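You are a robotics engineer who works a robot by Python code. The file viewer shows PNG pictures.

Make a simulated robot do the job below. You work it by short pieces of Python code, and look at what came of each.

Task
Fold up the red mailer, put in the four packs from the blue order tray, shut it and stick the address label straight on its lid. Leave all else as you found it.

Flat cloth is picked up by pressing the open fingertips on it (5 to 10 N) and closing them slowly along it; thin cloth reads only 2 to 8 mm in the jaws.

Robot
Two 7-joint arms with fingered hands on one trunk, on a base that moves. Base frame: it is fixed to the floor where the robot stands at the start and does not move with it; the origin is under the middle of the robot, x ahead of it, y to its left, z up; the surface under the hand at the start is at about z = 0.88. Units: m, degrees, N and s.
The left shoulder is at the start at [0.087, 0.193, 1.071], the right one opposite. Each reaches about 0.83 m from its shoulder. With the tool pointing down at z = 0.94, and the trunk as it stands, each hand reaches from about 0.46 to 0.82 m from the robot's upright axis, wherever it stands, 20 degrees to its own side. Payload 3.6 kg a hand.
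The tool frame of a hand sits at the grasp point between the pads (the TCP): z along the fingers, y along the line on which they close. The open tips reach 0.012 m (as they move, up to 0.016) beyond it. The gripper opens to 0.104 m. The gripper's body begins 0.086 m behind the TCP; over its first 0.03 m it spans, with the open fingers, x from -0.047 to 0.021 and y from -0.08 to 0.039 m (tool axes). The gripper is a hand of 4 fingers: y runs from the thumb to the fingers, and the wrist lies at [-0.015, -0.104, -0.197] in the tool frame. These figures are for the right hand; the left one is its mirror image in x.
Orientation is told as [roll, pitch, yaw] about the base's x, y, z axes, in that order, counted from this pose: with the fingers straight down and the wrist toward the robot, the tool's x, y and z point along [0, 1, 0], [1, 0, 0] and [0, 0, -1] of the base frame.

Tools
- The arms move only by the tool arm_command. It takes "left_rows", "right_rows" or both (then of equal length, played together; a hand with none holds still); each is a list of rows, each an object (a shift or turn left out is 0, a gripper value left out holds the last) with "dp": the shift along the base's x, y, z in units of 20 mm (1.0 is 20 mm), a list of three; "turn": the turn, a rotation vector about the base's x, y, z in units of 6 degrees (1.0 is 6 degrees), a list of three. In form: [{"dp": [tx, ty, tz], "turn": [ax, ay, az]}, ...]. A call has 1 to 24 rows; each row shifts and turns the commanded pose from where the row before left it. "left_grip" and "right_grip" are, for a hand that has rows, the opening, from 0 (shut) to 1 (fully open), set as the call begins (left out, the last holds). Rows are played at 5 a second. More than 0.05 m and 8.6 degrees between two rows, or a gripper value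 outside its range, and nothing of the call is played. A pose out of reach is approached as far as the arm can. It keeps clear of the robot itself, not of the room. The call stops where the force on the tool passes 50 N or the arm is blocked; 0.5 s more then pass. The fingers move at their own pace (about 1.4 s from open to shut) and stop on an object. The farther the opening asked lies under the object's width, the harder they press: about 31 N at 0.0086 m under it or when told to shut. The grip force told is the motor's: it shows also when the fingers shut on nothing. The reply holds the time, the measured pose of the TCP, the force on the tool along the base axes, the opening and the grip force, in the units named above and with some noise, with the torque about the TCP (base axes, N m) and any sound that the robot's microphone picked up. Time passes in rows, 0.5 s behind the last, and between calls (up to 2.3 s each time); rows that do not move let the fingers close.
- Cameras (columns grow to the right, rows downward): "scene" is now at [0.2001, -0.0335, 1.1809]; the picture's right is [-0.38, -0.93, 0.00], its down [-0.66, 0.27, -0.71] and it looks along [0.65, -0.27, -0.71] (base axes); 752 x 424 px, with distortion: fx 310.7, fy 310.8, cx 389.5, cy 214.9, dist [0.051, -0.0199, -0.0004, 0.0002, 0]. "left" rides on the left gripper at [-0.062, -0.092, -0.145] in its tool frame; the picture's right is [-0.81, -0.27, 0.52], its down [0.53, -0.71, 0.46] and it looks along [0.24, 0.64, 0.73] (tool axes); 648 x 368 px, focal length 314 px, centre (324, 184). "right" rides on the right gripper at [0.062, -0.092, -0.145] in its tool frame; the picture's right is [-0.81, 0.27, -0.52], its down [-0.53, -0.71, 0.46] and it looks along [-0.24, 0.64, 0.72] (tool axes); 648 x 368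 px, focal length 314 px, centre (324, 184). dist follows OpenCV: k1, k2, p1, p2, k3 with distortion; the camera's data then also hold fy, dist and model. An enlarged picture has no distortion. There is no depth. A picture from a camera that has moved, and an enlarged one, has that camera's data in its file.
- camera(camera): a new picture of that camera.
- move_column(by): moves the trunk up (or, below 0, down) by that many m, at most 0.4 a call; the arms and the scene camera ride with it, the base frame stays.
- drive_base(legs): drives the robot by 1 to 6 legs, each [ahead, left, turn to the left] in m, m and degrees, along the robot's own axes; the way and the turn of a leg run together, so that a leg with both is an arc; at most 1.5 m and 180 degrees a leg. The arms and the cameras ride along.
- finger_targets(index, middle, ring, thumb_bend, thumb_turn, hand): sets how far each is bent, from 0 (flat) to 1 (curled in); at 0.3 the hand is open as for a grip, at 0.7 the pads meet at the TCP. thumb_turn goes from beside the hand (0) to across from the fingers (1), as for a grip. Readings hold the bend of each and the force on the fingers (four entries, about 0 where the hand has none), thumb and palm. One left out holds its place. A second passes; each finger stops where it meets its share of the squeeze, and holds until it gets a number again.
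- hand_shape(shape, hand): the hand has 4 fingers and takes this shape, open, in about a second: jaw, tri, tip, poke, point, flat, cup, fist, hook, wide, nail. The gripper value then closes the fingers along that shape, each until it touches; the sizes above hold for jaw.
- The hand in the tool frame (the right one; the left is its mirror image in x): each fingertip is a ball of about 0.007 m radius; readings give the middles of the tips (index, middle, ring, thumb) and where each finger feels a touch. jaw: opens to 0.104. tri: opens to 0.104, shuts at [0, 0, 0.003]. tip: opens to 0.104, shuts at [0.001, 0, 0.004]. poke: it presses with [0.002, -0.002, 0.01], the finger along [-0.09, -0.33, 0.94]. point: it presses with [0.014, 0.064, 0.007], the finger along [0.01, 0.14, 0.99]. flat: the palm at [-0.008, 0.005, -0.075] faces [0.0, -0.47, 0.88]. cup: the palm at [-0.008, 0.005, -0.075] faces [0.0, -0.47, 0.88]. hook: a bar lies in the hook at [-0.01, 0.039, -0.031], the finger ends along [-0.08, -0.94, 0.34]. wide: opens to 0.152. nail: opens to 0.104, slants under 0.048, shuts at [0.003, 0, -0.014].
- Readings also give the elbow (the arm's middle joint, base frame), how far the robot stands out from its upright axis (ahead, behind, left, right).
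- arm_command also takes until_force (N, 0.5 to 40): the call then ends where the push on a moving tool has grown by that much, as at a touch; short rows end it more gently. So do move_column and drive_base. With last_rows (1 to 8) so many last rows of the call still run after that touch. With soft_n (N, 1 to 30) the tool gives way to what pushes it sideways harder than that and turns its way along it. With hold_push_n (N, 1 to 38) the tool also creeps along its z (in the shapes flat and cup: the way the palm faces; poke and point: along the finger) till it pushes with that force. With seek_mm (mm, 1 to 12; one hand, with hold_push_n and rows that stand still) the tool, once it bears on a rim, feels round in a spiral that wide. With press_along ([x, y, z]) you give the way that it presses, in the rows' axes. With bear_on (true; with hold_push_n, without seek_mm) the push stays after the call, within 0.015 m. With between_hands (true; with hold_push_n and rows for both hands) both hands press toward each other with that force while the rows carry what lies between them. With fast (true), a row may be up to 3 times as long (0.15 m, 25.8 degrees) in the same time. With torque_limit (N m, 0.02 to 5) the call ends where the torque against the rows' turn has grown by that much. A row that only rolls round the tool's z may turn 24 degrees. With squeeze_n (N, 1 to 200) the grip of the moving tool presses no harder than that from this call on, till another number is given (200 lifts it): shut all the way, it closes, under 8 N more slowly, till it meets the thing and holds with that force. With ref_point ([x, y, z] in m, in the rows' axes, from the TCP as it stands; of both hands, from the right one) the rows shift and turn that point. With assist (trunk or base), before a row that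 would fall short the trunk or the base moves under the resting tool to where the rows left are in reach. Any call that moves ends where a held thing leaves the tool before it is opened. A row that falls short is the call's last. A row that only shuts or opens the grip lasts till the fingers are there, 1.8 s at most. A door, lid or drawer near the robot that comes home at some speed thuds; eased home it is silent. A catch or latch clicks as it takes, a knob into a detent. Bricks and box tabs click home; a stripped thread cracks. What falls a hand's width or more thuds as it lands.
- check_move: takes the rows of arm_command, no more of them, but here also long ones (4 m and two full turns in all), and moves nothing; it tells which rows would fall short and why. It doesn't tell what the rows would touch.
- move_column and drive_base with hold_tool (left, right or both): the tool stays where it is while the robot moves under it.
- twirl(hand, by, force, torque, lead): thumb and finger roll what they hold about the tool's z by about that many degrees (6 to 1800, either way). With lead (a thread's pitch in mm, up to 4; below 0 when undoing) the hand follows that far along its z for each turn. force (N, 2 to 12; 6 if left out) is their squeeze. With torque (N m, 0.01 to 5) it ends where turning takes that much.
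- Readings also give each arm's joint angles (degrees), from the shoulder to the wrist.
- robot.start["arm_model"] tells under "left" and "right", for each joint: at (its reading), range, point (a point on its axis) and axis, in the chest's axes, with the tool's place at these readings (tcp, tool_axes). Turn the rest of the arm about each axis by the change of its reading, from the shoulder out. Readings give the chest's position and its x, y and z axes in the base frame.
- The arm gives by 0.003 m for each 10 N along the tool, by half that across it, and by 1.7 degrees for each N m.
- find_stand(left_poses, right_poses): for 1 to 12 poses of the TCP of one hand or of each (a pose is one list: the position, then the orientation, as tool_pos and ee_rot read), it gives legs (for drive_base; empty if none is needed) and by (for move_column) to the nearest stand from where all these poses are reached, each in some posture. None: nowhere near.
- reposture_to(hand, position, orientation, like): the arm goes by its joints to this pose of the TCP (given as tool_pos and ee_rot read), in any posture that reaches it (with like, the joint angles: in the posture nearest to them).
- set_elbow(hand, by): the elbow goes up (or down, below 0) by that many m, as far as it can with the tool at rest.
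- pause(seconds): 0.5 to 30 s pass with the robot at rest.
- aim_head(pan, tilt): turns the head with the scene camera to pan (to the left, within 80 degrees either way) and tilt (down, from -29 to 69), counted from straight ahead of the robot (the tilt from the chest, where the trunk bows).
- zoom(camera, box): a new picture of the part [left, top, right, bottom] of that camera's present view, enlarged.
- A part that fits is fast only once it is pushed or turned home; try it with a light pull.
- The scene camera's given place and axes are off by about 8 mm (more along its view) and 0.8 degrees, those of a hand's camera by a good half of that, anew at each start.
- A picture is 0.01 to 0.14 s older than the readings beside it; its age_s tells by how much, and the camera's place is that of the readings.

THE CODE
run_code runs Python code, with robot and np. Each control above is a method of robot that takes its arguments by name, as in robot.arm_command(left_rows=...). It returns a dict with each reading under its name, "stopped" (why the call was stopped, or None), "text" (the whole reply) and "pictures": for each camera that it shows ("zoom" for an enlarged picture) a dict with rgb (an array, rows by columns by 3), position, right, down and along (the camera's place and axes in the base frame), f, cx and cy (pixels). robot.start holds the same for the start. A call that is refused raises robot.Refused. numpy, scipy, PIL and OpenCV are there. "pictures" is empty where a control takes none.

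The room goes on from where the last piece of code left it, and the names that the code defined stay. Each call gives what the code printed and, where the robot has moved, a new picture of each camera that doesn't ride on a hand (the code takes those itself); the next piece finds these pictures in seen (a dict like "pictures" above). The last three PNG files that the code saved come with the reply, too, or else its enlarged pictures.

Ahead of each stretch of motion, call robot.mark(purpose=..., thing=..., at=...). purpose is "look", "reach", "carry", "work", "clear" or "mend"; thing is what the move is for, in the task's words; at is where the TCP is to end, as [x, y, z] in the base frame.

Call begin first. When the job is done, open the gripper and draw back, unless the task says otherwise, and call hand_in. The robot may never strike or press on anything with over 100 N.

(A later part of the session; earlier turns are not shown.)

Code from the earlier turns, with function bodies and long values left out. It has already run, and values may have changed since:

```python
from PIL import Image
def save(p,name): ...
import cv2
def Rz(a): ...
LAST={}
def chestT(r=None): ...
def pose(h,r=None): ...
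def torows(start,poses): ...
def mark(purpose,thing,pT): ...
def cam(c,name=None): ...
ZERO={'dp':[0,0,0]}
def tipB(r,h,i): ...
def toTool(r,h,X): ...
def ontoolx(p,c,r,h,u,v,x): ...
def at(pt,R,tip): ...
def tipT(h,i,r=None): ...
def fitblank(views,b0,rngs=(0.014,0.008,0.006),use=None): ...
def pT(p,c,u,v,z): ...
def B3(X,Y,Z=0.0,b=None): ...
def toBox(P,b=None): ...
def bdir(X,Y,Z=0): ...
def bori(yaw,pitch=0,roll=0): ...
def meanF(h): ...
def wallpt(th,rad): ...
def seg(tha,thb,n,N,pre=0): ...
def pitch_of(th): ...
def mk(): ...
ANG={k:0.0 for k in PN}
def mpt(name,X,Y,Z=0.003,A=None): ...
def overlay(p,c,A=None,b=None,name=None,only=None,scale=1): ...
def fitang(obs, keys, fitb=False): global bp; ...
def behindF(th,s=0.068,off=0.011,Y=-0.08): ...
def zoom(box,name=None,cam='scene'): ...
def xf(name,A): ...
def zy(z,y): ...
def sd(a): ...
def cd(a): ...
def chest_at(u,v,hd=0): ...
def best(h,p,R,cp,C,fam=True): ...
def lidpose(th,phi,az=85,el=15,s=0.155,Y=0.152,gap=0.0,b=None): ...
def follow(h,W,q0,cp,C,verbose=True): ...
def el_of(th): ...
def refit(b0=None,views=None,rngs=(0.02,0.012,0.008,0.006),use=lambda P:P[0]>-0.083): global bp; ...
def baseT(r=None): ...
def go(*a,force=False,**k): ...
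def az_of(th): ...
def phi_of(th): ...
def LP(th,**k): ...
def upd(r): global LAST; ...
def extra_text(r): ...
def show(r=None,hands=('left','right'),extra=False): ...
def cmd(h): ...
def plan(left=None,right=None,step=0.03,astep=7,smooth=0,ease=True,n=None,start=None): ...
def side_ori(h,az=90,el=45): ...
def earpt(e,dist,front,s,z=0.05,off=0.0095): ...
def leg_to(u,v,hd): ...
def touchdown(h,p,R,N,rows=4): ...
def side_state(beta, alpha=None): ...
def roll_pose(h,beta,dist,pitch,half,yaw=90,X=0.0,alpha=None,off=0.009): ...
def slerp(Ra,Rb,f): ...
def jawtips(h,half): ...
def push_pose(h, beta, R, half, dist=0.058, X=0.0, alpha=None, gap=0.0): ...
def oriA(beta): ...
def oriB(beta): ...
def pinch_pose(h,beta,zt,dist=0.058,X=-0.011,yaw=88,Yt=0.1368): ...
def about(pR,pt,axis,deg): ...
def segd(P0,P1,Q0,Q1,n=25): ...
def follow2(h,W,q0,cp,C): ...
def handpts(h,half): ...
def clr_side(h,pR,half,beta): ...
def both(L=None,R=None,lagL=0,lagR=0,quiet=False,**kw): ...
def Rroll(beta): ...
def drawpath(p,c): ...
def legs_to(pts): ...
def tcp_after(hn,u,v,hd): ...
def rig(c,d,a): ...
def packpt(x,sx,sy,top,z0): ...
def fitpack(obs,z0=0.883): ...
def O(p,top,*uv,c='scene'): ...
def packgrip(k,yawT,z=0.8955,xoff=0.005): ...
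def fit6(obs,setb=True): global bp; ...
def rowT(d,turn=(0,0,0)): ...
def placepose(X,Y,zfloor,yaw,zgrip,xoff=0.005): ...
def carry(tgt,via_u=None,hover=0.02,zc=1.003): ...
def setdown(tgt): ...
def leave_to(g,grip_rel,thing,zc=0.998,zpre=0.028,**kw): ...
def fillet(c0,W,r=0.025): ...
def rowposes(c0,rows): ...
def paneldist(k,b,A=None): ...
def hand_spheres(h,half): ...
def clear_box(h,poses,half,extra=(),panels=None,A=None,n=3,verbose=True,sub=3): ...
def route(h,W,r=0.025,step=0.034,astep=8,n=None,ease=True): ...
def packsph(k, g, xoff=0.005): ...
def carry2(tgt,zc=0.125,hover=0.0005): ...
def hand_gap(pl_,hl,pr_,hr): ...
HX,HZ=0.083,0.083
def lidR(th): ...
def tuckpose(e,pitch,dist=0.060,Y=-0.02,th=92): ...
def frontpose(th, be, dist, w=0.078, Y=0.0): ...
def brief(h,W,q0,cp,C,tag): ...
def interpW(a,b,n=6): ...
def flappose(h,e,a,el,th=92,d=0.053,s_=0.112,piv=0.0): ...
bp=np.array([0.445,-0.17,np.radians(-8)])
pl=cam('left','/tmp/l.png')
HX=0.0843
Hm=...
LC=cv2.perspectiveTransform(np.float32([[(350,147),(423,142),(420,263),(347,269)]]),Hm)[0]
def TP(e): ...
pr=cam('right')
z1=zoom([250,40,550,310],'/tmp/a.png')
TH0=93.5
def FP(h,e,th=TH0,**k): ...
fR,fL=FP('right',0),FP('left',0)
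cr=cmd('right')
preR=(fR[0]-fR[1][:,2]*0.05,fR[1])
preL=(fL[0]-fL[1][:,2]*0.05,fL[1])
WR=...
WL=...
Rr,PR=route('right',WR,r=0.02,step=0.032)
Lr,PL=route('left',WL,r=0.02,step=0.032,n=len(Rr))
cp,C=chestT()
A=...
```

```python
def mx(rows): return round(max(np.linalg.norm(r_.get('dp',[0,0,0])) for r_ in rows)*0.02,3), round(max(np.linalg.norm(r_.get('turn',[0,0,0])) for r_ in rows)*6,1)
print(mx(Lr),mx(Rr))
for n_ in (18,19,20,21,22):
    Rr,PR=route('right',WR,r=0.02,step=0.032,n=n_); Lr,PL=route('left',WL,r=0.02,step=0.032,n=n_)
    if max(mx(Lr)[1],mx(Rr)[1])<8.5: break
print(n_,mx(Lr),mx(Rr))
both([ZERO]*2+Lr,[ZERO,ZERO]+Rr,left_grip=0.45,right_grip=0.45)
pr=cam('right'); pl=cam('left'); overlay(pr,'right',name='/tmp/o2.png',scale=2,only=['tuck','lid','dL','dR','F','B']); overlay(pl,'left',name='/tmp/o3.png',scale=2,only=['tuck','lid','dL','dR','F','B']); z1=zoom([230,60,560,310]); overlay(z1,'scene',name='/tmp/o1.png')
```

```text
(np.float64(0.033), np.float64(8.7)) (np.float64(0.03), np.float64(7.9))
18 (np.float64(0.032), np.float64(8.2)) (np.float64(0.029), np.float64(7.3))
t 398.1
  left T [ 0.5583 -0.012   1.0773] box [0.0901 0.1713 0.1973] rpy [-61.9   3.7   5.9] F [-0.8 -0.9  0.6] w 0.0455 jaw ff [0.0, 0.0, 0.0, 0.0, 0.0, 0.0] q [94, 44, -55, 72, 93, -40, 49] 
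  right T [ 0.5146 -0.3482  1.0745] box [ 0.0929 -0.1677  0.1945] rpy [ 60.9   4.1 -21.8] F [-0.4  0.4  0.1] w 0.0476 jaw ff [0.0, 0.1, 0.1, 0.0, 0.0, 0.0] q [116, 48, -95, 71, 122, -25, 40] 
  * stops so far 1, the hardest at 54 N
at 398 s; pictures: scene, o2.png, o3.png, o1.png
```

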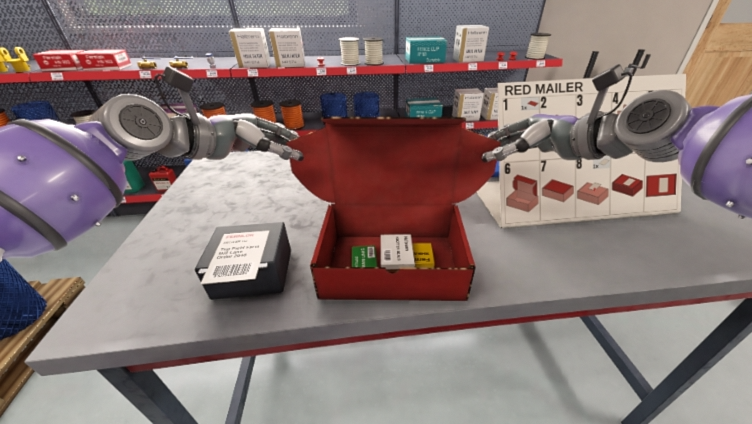

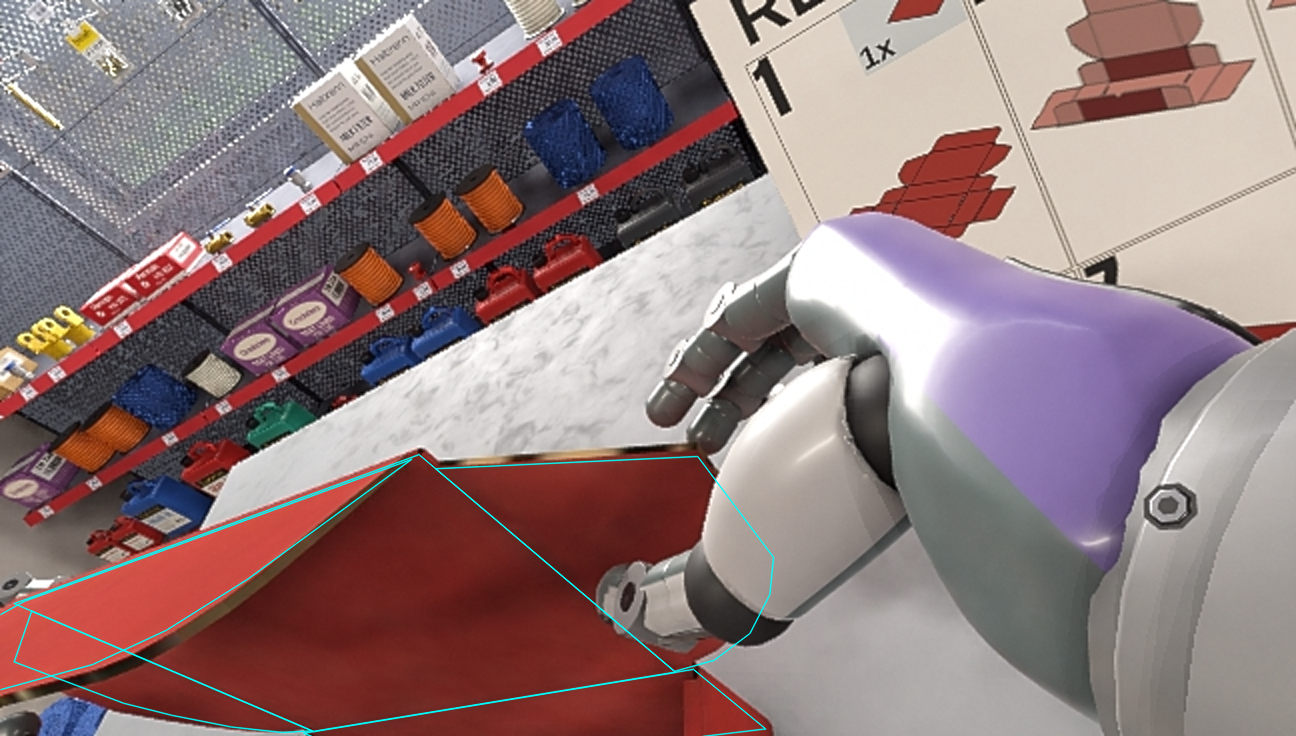

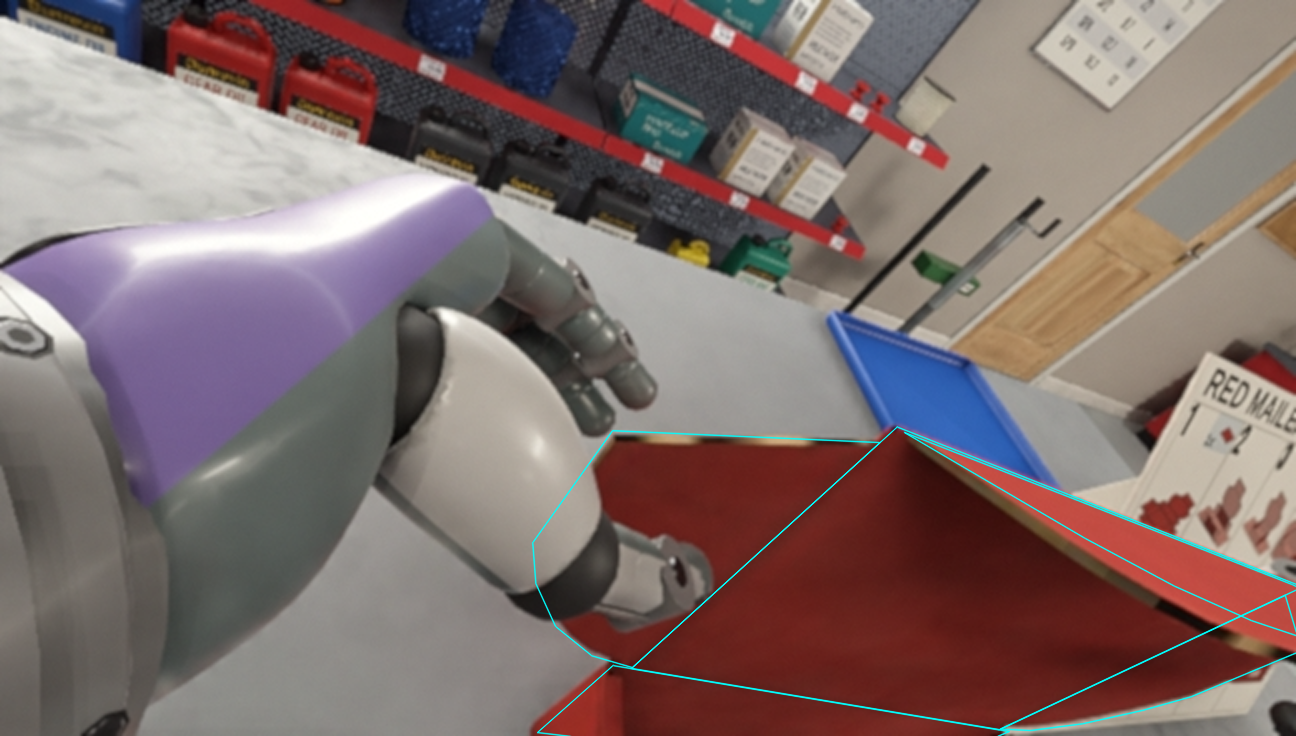

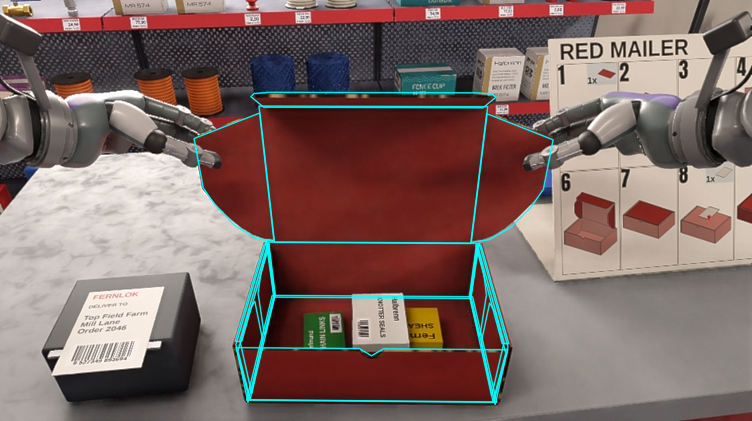

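```python
ANG.update(tuck=68)
mark('work','dust flaps of the red mailer',FP('right',96)[0])
both([ZERO]*2,[ZERO]*2,left_grip=0.0,right_grip=0.0); print(LAST['left_torque'],LAST['right_torque'])
es=(2,7,12,17,22,27,33,40,47)
Lr=torows(cmd('left'),[FP('left',e,th=np.interp(e,[0,25],[93.5,92.5])) for e in es]); Rr=torows(cmd('right'),[FP('right',e,th=np.interp(e,[0,25],[93.5,92.5])) for e in es]); print(mx(Lr),mx(Rr))
both(Lr,Rr,until_force=18); print(LAST['left_torque'],LAST['right_torque'])
ANG.update(dL=47,dR=47,lid=-0.5)
pr=cam('right'); pl=cam('left'); overlay(pr,'right',name='/tmp/o2.png',only=['tuck','lid','dL','dR','F','B']); overlay(pl,'left',name='/tmp/o3.png',only=['tuck','lid','dL','dR','F','B']); z1=zoom([230,60,560,310]); overlay(z1,'scene',name='/tmp/o1.png')
```

```text
t 400.6
  left T [ 0.5603 -0.0138  1.076 ] box [0.0922 0.1697 0.196 ] rpy [-61.8   3.5   5.9] F [-0.  -0.4  0. ] w 0.0 jaw ff [14.1, 9.4, 4.4, 0.1, 27.9, 0.0] q [94, 44, -55, 72, 93, -40, 49] 
     touch(box) [[0.093, 0.164, 0.2], [0.09, 0.17, 0.185], [0.086, 0.182, 0.172], [0.09, 0.166, 0.196]]
  right T [ 0.5137 -0.3484  1.0748] box [ 0.0921 -0.1681  0.1948] rpy [ 60.9   3.9 -21.5] F [0.2 0.4 0. ] w 0.0001 jaw ff [15.5, 11.0, 3.8, 0.0, 28.7, 0.0] q [116, 48, -94, 71, 122, -25, 40] 
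     touch(box) [[0.094, -0.163, 0.199], [0.091, -0.168, 0.188], [0.088, -0.181, 0.172], [0.09, -0.164, 0.194]]
  * stops so far 1, the hardest at 54 N
[0.01, -0.13, -0.04] [-0.07, -0.05, 0.03]
(np.float64(0.006), np.float64(7.0)) (np.float64(0.006), np.float64(7.0))
t 403.5
  left T [ 0.5125 -0.0222  1.0799] box [0.0461 0.1549 0.1999] rpy [-59.9   1.1  48.2] F [0.4 1.7 3.2] w 0.0 jaw ff [12.5, 11.8, 5.4, 0.0, 29.4, 0.0] q [90, 44, -61, 110, 17, -75, 136] 
     touch(box) [[0.049, 0.153, 0.203], [0.044, 0.155, 0.189], [0.034, 0.164, 0.177], [0.046, 0.151, 0.198]]
  right T [ 0.4738 -0.3291  1.0787] box [ 0.0498 -0.1544  0.1987] rpy [ 60.2   1.  -63.8] F [-0.5 -1.3  4.7] w 0.0001 jaw ff [14.6, 11.2, 5.4, 0.0, 30.3, 0.0] q [119, 49, -97, 109, 23, -67, 157] 
     touch(box) [[0.053, -0.151, 0.202], [0.046, -0.157, 0.184], [0.038, -0.165, 0.175], [0.05, -0.151, 0.197]]
  * stops so far 1, the hardest at 54 N
[0.01, -0.16, -0.14] [-0.16, -0.04, 0.12]
at 404 s; pictures: scene, o2.png, o3.png, o1.png
```

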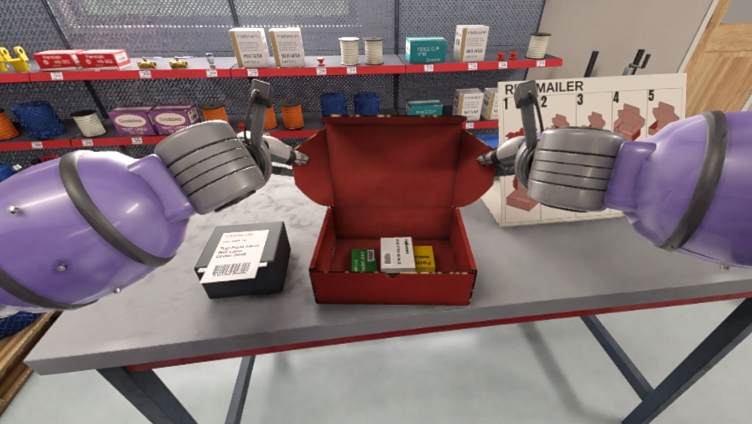

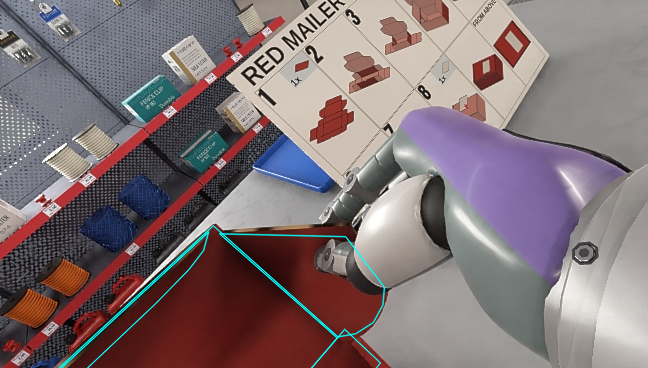

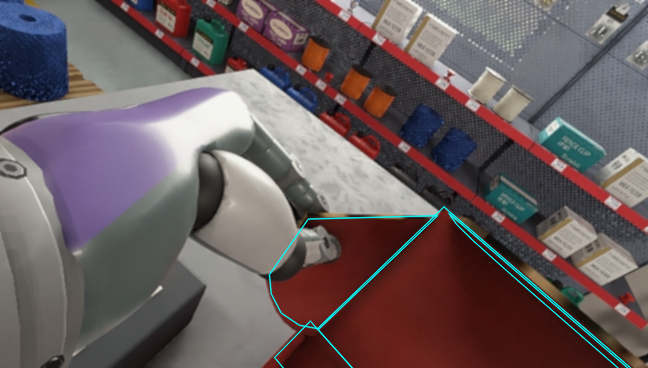

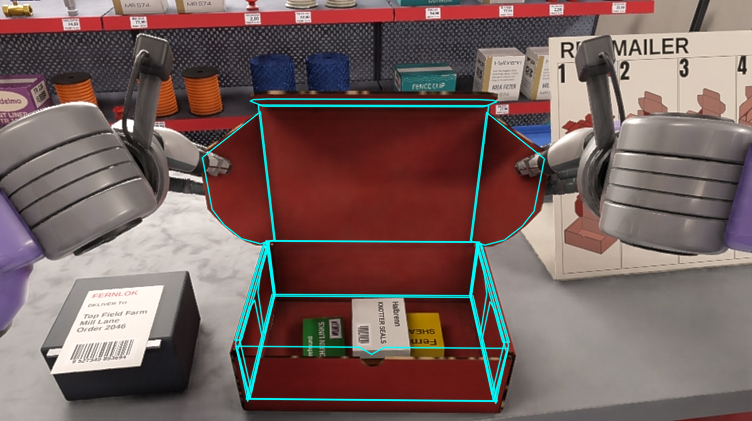

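```python
z2=zoom([290,190,500,310]); z3=zoom([280,100,510,225],'/tmp/a.png'); save(z2,'/tmp/b.png')
```

```text
at 404 s; pictures: a.png, b.png
```

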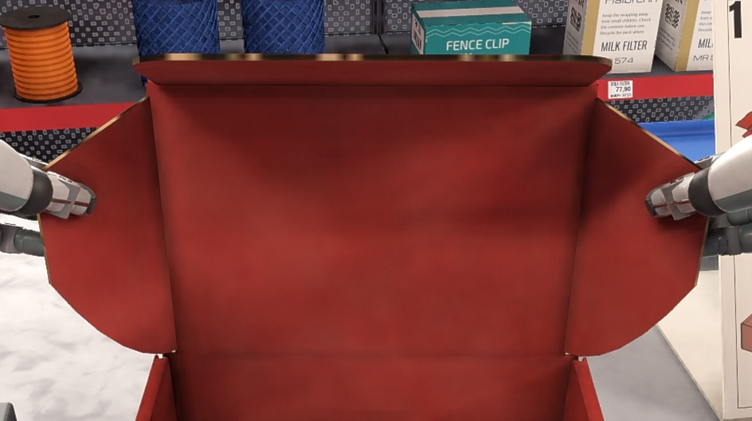

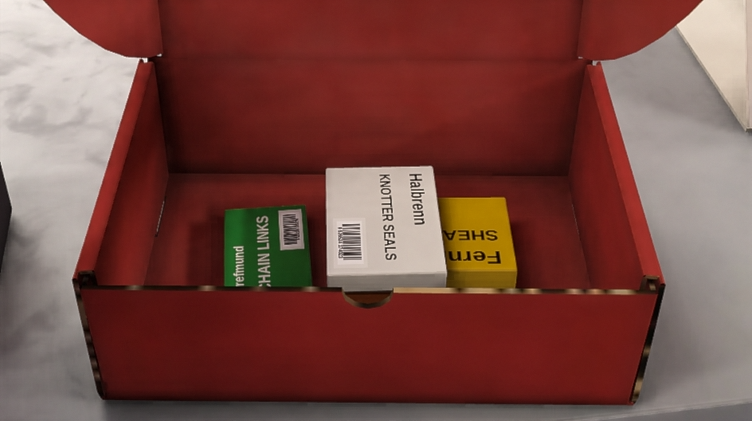

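```python
fitang([(z2,'scene','floor',-.083,.126,0,101,399),(z2,'scene','floor',-.083,-.126,0,634,404),(z2,'scene','floor',.080,.118,.003,168,174),(z2,'scene','floor',.080,-.118,.003,569,176),
        (z2,'scene','F',-.163,.123,0,80,291),(z2,'scene','F',-.163,-.123,0,661,295),
        (z3,'scene','dL',.232,.186,.0015,49,284),(z3,'scene','dR',.232,-.186,.0015,697,284),(z3,'scene','lid',.322,.1145,.003,147,85),(z3,'scene','lid',.322,-.1145,.003,599,86),
        (pr,'right','lid',.322,-.1145,.0015,213,226),(pl,'left','lid',.322,.1145,.0015,444,207),(pl,'left','dL',.288,.186,.003,309,217)],['lid','F','dL','dR'],fitb=True)
for h in ('left','right'):
    p,R=pose(h); b=toBox(p+R@np.array([0,0,0.0035])); k='dL' if h=='left' else 'dR'; Rk,tk=xf(k,ANG); l=(b-tk)@Rk; print(h,b.round(4),'s %.4f d %.4f off %.4f'%(l[0]-0.163,abs(l[1])-0.1145,l[2]-0.0015))
print(LAST['left_fingertips'],LAST['right_fingertips'])
overlay(z3,'scene',name='/tmp/o1.png'); overlay(pr,'right',name='/tmp/o2.png',scale=2); overlay(pl,'left',name='/tmp/o3.png',scale=2)
```

```text
blank [ 0.434  -0.1683] -7.85
{'lid': np.float64(-4.6), 'F': np.float64(85.3), 'dL': np.float64(46.7), 'dR': np.float64(41.1)} res [ 0.2  0.7 -0.5  0.5  0.3 -0.4 -0.6 -0.3 -0.5  0.  -1.1  0.1  0.9 -0.5
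 -0.5 -0.8  0.2 -0.8 -1.5 -0.8  1.  -1.3 -0.2  0.4 -0.8  0. ]
left [0.0602 0.1538 0.1981] s 0.1117 d 0.0540 off -0.0031
right [ 0.0638 -0.1521  0.197 ] s 0.1109 d 0.0504 off 0.0006
[[-0.0047, 0.0037, 0.0027], [0.0096, 0.0036, 0.0039], [0.0276, 0.007, 0.0003], [0.0009, -0.0085, 0.0008]] [[0.0053, 0.0035, 0.0039], [-0.0141, 0.0047, 0.0041], [-0.0281, 0.0066, -0.0006], [-0.0011, -0.0071, 0.0013]]
at 404 s; pictures: o1.png, o2.png, o3.png
```

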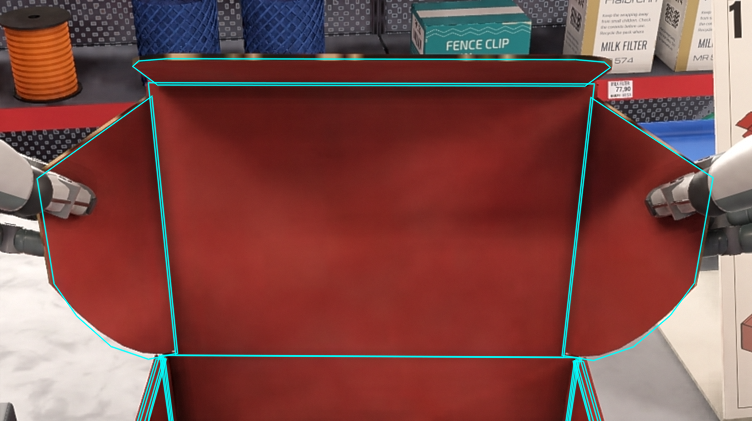

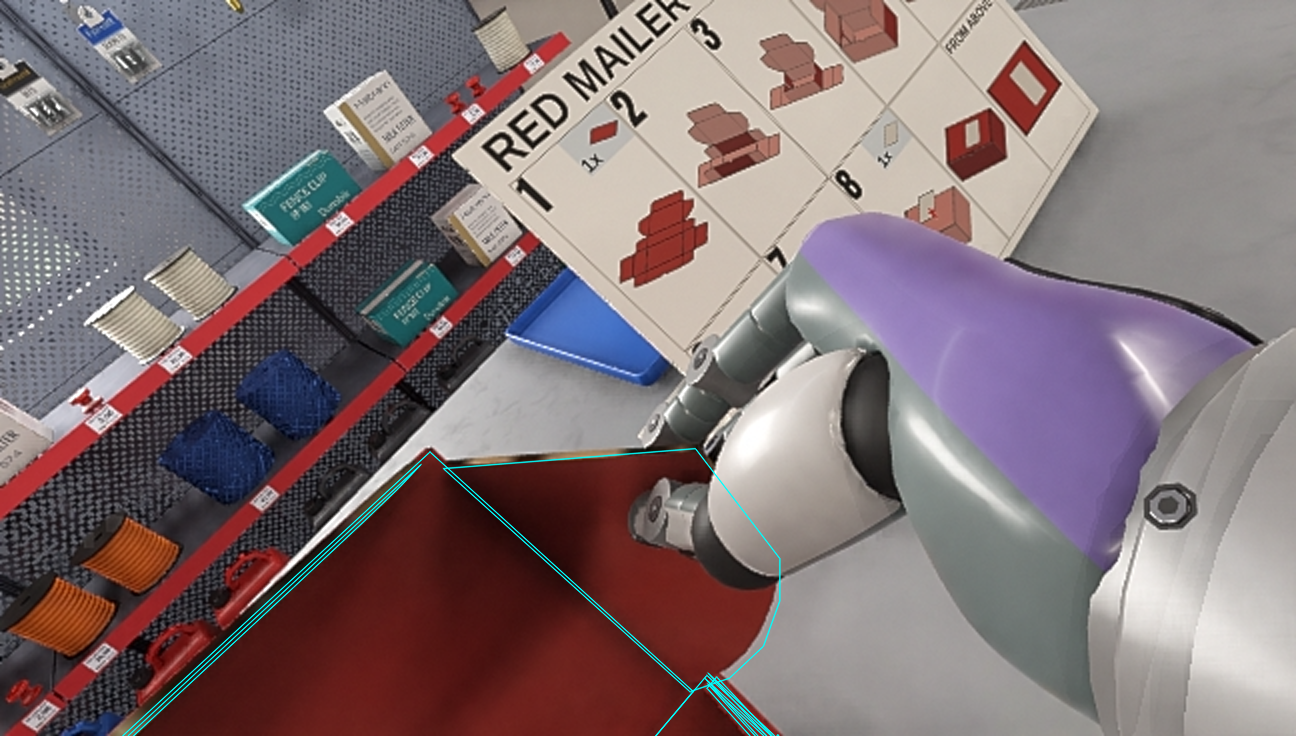

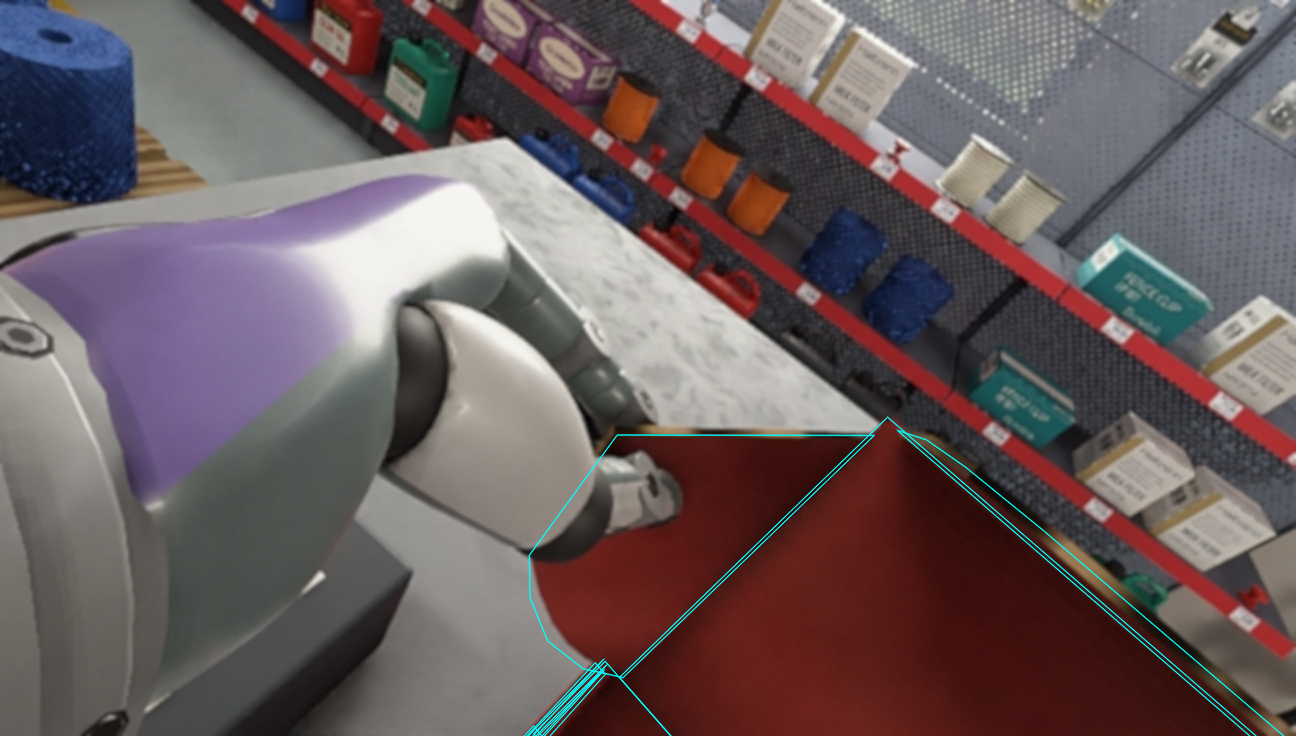

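```python
def FP2(h,e,th,a=None,piv=0.0,d=0.052,s_=0.1113,th0=96.5):
    s=1 if h=='left' else -1; a=56 if a is None else a; Q=lidR(th); Q2=lidR(92-(th0-th)*(1-piv))
    P=np.array([HX,0,HZ])+Q@np.array([-d*sd(e),s*(0.1145+d*cd(e)),s_])
    Rb=Q2@zy([sd(a)*cd(28),-s*cd(a)*cd(28),-sd(28)],[cd(a),s*sd(a),0])
    return at(B3(*P),Rz(np.degrees(bp[2]))@Rb,[0,0,0.0035])
es=(52,60,68,76,84,91,97)
mk=lambda h:[FP2(h,e,np.interp(e,[45,97],[96.5,94]),a=np.interp(e,[45,97],[56,60])) for e in es]
Lr=torows(cmd('left'),mk('left')); Rr=torows(cmd('right'),mk('right')); print(mx(Lr),mx(Rr))
both(Lr,Rr,until_force=18,squeeze_n=12,left_grip=0.0,right_grip=0.0); print(LAST['left_torque'],LAST['right_torque'])
ANG.update(dL=97,dR=97,lid=-2)
pr=cam('right'); pl=cam('left'); z3=zoom([280,100,510,310]); overlay(z3,'scene',name='/tmp/o1.png'); z4=zoom([300,160,490,250],'/tmp/a.png')
Image.fromarray(np.hstack([overlay(pl,'left'),overlay(pr,'right')])).save('/tmp/o2.png')
```

```text
(np.float64(0.009), np.float64(0.9)) (np.float64(0.01), np.float64(0.7))
t 406.2
  left T [ 0.4869 -0.0595  1.0776] box [0.0375 0.115  0.1976] rpy [-62.2  -0.2  53.2] F [-0.   9.3  2.5] w 0.0003 jaw ff [11.5, 11.6, 0.1, 0.0, 14.4, 0.0] q [89, 36, -63, 113, 7, -88, 143] 
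     touch(box) [[0.047, 0.113, 0.201], [0.044, 0.115, 0.187], None, [0.025, 0.111, 0.203]]
  right T [ 0.4544 -0.2883  1.0788] box [ 0.0366 -0.116   0.1988] rpy [ 62.1   0.2 -69.4] F [-2.5 -8.8  2.2] w 0.0001 jaw ff [16.0, 7.4, 0.1, 0.0, 13.2, 0.1] q [106, 42, -84, 114, 15, -85, 158] 
     touch(box) [[0.047, -0.115, 0.201], [0.044, -0.116, 0.187], None, [0.024, -0.112, 0.205]]
  * stops so far 1, the hardest at 54 N
[0.18, -0.08, 0.4] [-0.12, 0.06, -0.4]
at 406 s; pictures: scene, o1.png, a.png, o2.png
```

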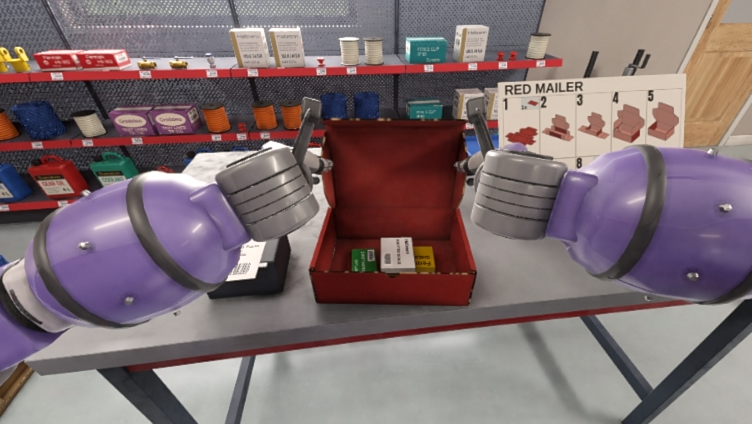

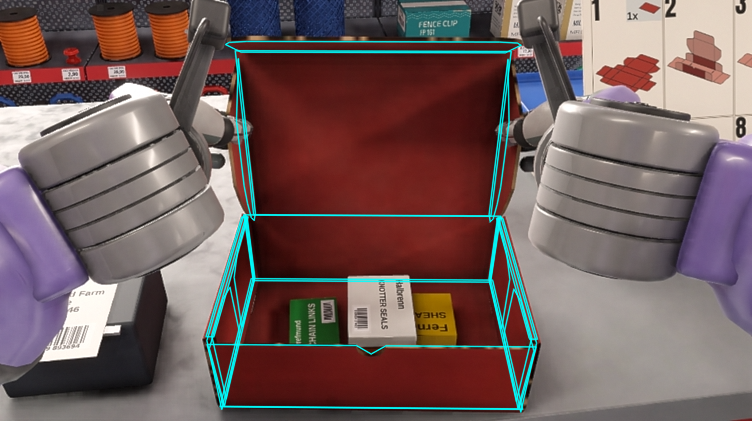

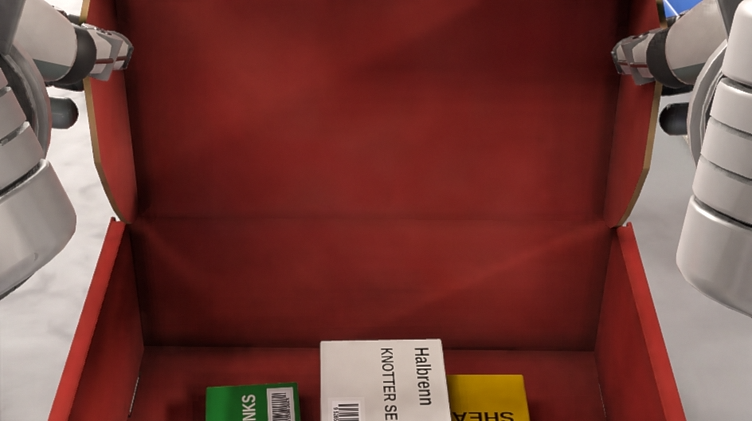

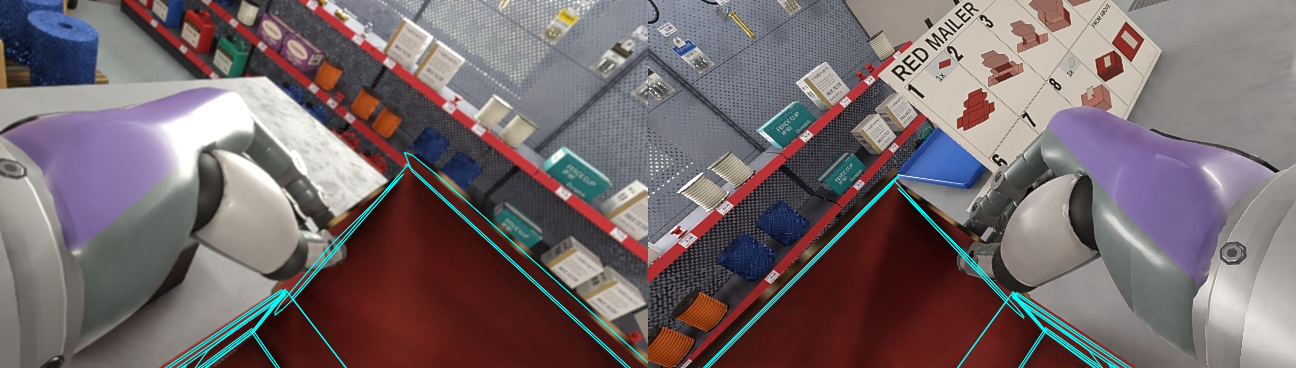

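```python
z5=zoom([290,190,500,310])
fitang([(z4,'scene','dL',.232,.186,.0015,97,165),(z4,'scene','dR',.232,-.186,.0015,648,166),(pr,'right','lid',.322,-.1145,.0015,249,178),(pl,'left','lid',.322,.1145,.0015,408,165)],['lid','dL','dR'])
overlay(z4,'scene',name='/tmp/o1.png'); overlay(z5,'scene',name='/tmp/o2.png'); print(LAST['left_fingertips'],LAST['right_fingertips'],LAST['left_grasp_force'],LAST['right_grasp_force'])
```

```text
{'lid': np.float64(-1.1), 'dL': np.float64(92.5), 'dR': np.float64(89.5)} res [ 0.   0.3 -0.   0.7 -2.8  2.2 -1.4 -0.2]
[[-0.0056, 0.0062, 0.0041], [0.0112, 0.0058, 0.0043], [0.028, 0.0047, -0.0004], [-0.002, -0.0101, 0.0036]] [[0.0063, 0.0084, 0.0044], [-0.0109, 0.005, 0.0043], [-0.028, 0.0017, -0.0008], [0.0008, -0.0091, 0.0031]] 11.8 12.0
at 406 s; pictures: o1.png, o2.png
```

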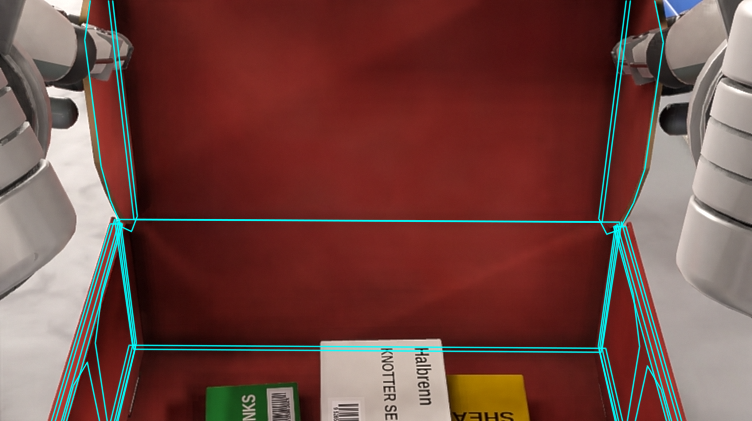

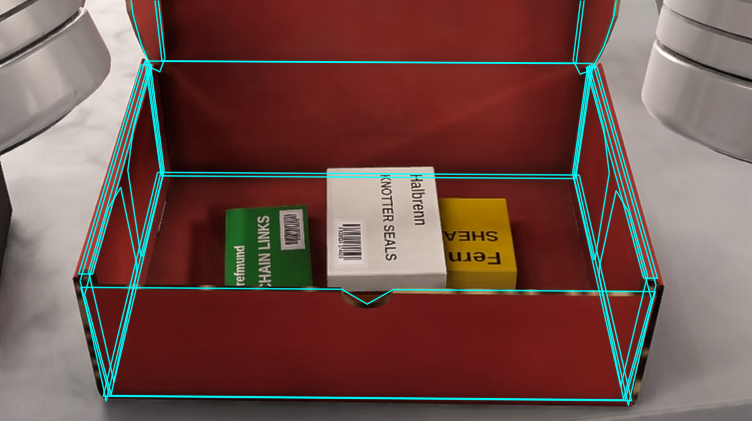

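```python
def LP(h,th,e): return FP2(h,e,th,a=60,piv=0.35,th0=96.5)
ths=(93,89,84,79,74,69)
Lr=torows(FP2('left',97,94,a=60),[LP('left',t,98) for t in ths]); Rr=torows(FP2('right',97,94,a=60),[LP('right',t,99) for t in ths]); print(mx(Lr),mx(Rr))
mark('work','lid of the red mailer',LP('right',49,99)[0])
both(Lr,Rr,until_force=12); print(LAST['left_torque'],LAST['right_torque'])
ANG.update(dL=92,dR=92,lid=23)
pr=cam('right'); pl=cam('left'); z4=zoom([280,120,510,310],'/tmp/a.png'); overlay(z4,'scene',name='/tmp/o1.png')
Image.fromarray(np.hstack([overlay(pl,'left'),overlay(pr,'right')])).save('/tmp/o2.png')
```

```text
(np.float64(0.011), np.float64(3.2)) (np.float64(0.011), np.float64(3.2))
t 409.0
  left T [ 0.4416 -0.0563  1.0509] box [-0.0078  0.112   0.1709] rpy [-75.8  -7.6  54.6] F [-0.3 10.2  3.8] w 0.001 jaw ff [16.4, 7.7, 0.1, 0.0, 14.4, 0.1] q [78, 40, -70, 122, -20, -86, 156] 
     touch(box) [[0.001, 0.112, 0.179], [0.003, 0.112, 0.162], None, [-0.024, 0.108, 0.171]]
  right T [ 0.4106 -0.28    1.0502] box [-0.0079 -0.1138  0.1702] rpy [ 76.   -7.4 -70.4] F [-1.4 -9.8  3.3] w 0.0003 jaw ff [17.9, 5.5, 0.1, 0.1, 13.9, 0.0] q [87, 43, -80, 122, -17, -88, 163] 
     touch(box) [[0.002, -0.114, 0.176], [0.003, -0.114, 0.161], None, [-0.026, -0.11, 0.172]]
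  * stops so far 1, the hardest at 54 N
[-0.11, -0.14, 0.46] [-0.08, -0.17, -0.48]
at 409 s; pictures: scene, a.png, o1.png, o2.png
```

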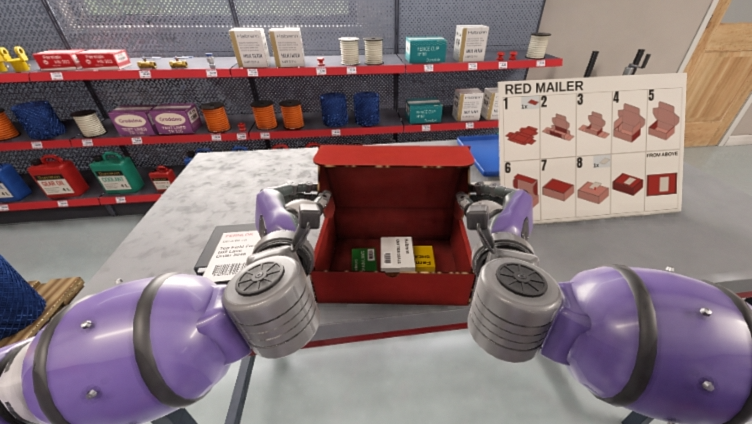

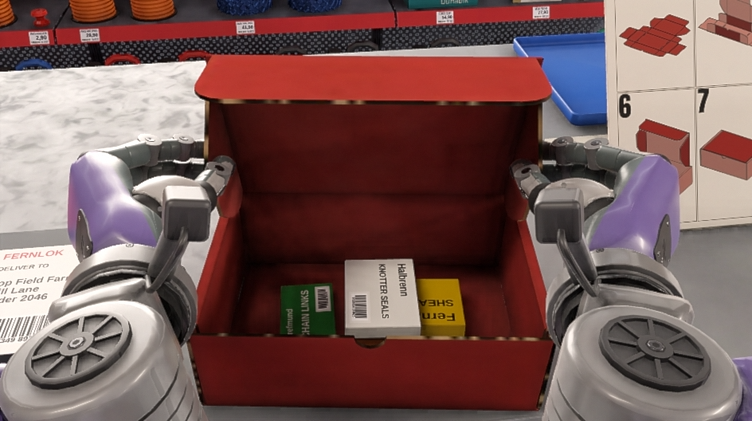

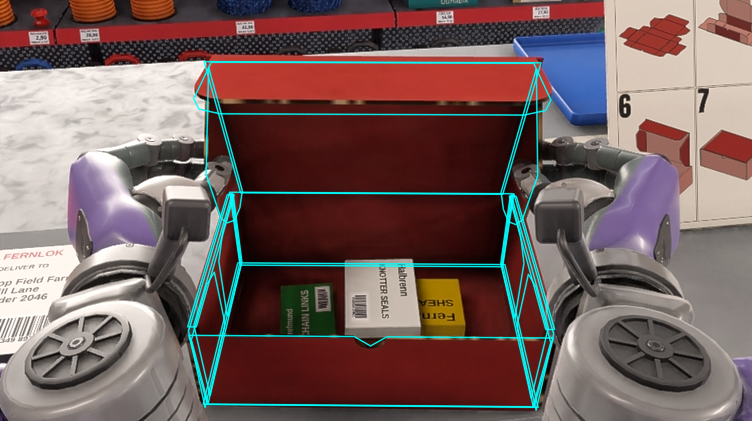

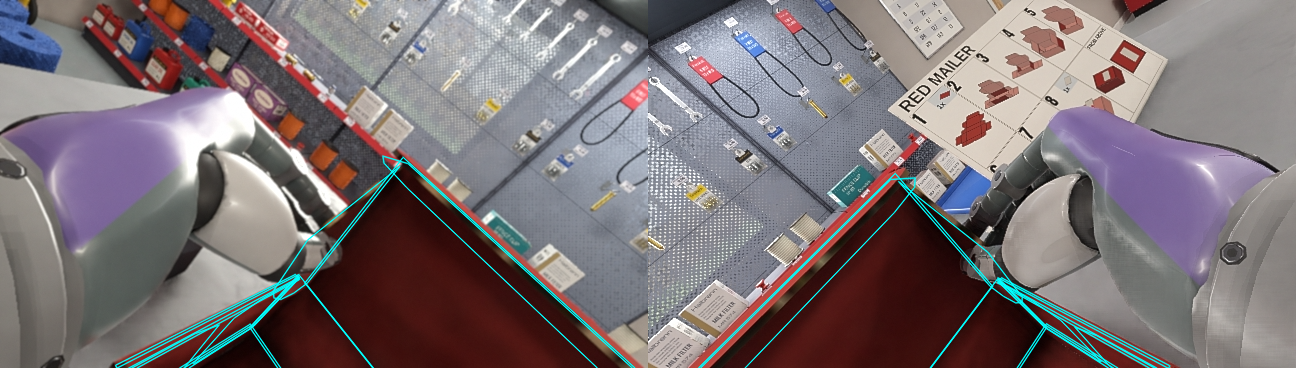

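```python
ths=(65,60,55,51,48)
Lr=torows(LP('left',69,98),[LP('left',t,97) for t in ths]); Rr=torows(LP('right',69,99),[LP('right',t,98) for t in ths]); print(mx(Lr),mx(Rr))
both(Lr,Rr,until_force=12); print(LAST['left_torque'],LAST['right_torque'],LAST['left_fingertips'])
ANG.update(dL=91,dR=91,lid=41,B=90,tuck=63)
pr=cam('right'); pl=cam('left'); z4=zoom([280,140,510,320],'/tmp/a.png'); overlay(z4,'scene',name='/tmp/o1.png')
Image.fromarray(np.hstack([overlay(pl,'left'),overlay(pr,'right')])).save('/tmp/o2.png')
```

```text
(np.float64(0.011), np.float64(3.2)) (np.float64(0.011), np.float64(3.2))
t 411.3
  left T [ 0.4186 -0.0532  1.0108] box [-0.031   0.112   0.1308] rpy [-88.2 -13.8  56.5] F [0.4 8.8 0.3] w 0.0003 jaw ff [13.7, 10.3, 0.0, 0.1, 14.7, 0.0] q [61, 38, -67, 116, -50, -78, 165] 
     touch(box) [[-0.023, 0.112, 0.14], [-0.018, 0.112, 0.125], None, [-0.046, 0.108, 0.129]]
  right T [ 0.3865 -0.2749  1.0119] box [-0.0325 -0.1121  0.1319] rpy [ 88.8 -13.8 -72.7] F [-4.1 -9.1  6.3] w 0.0017 jaw ff [16.5, 5.7, 0.0, 0.0, 13.9, 0.1] q [69, 41, -78, 116, -47, -84, 172] 
     touch(box) [[-0.024, -0.113, 0.141], [-0.021, -0.112, 0.125], None, [-0.05, -0.107, 0.129]]
  * stops so far 1, the hardest at 54 N
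[-0.14, -0.01, 0.54] [-0.02, -0.33, -0.45] [[-0.0069, 0.0088, 0.0047], [0.0112, 0.0067, 0.0046], [0.028, 0.0047, -0.0004], [-0.0012, -0.0097, 0.0033]]
at 411 s; pictures: scene, a.png, o1.png, o2.png
```

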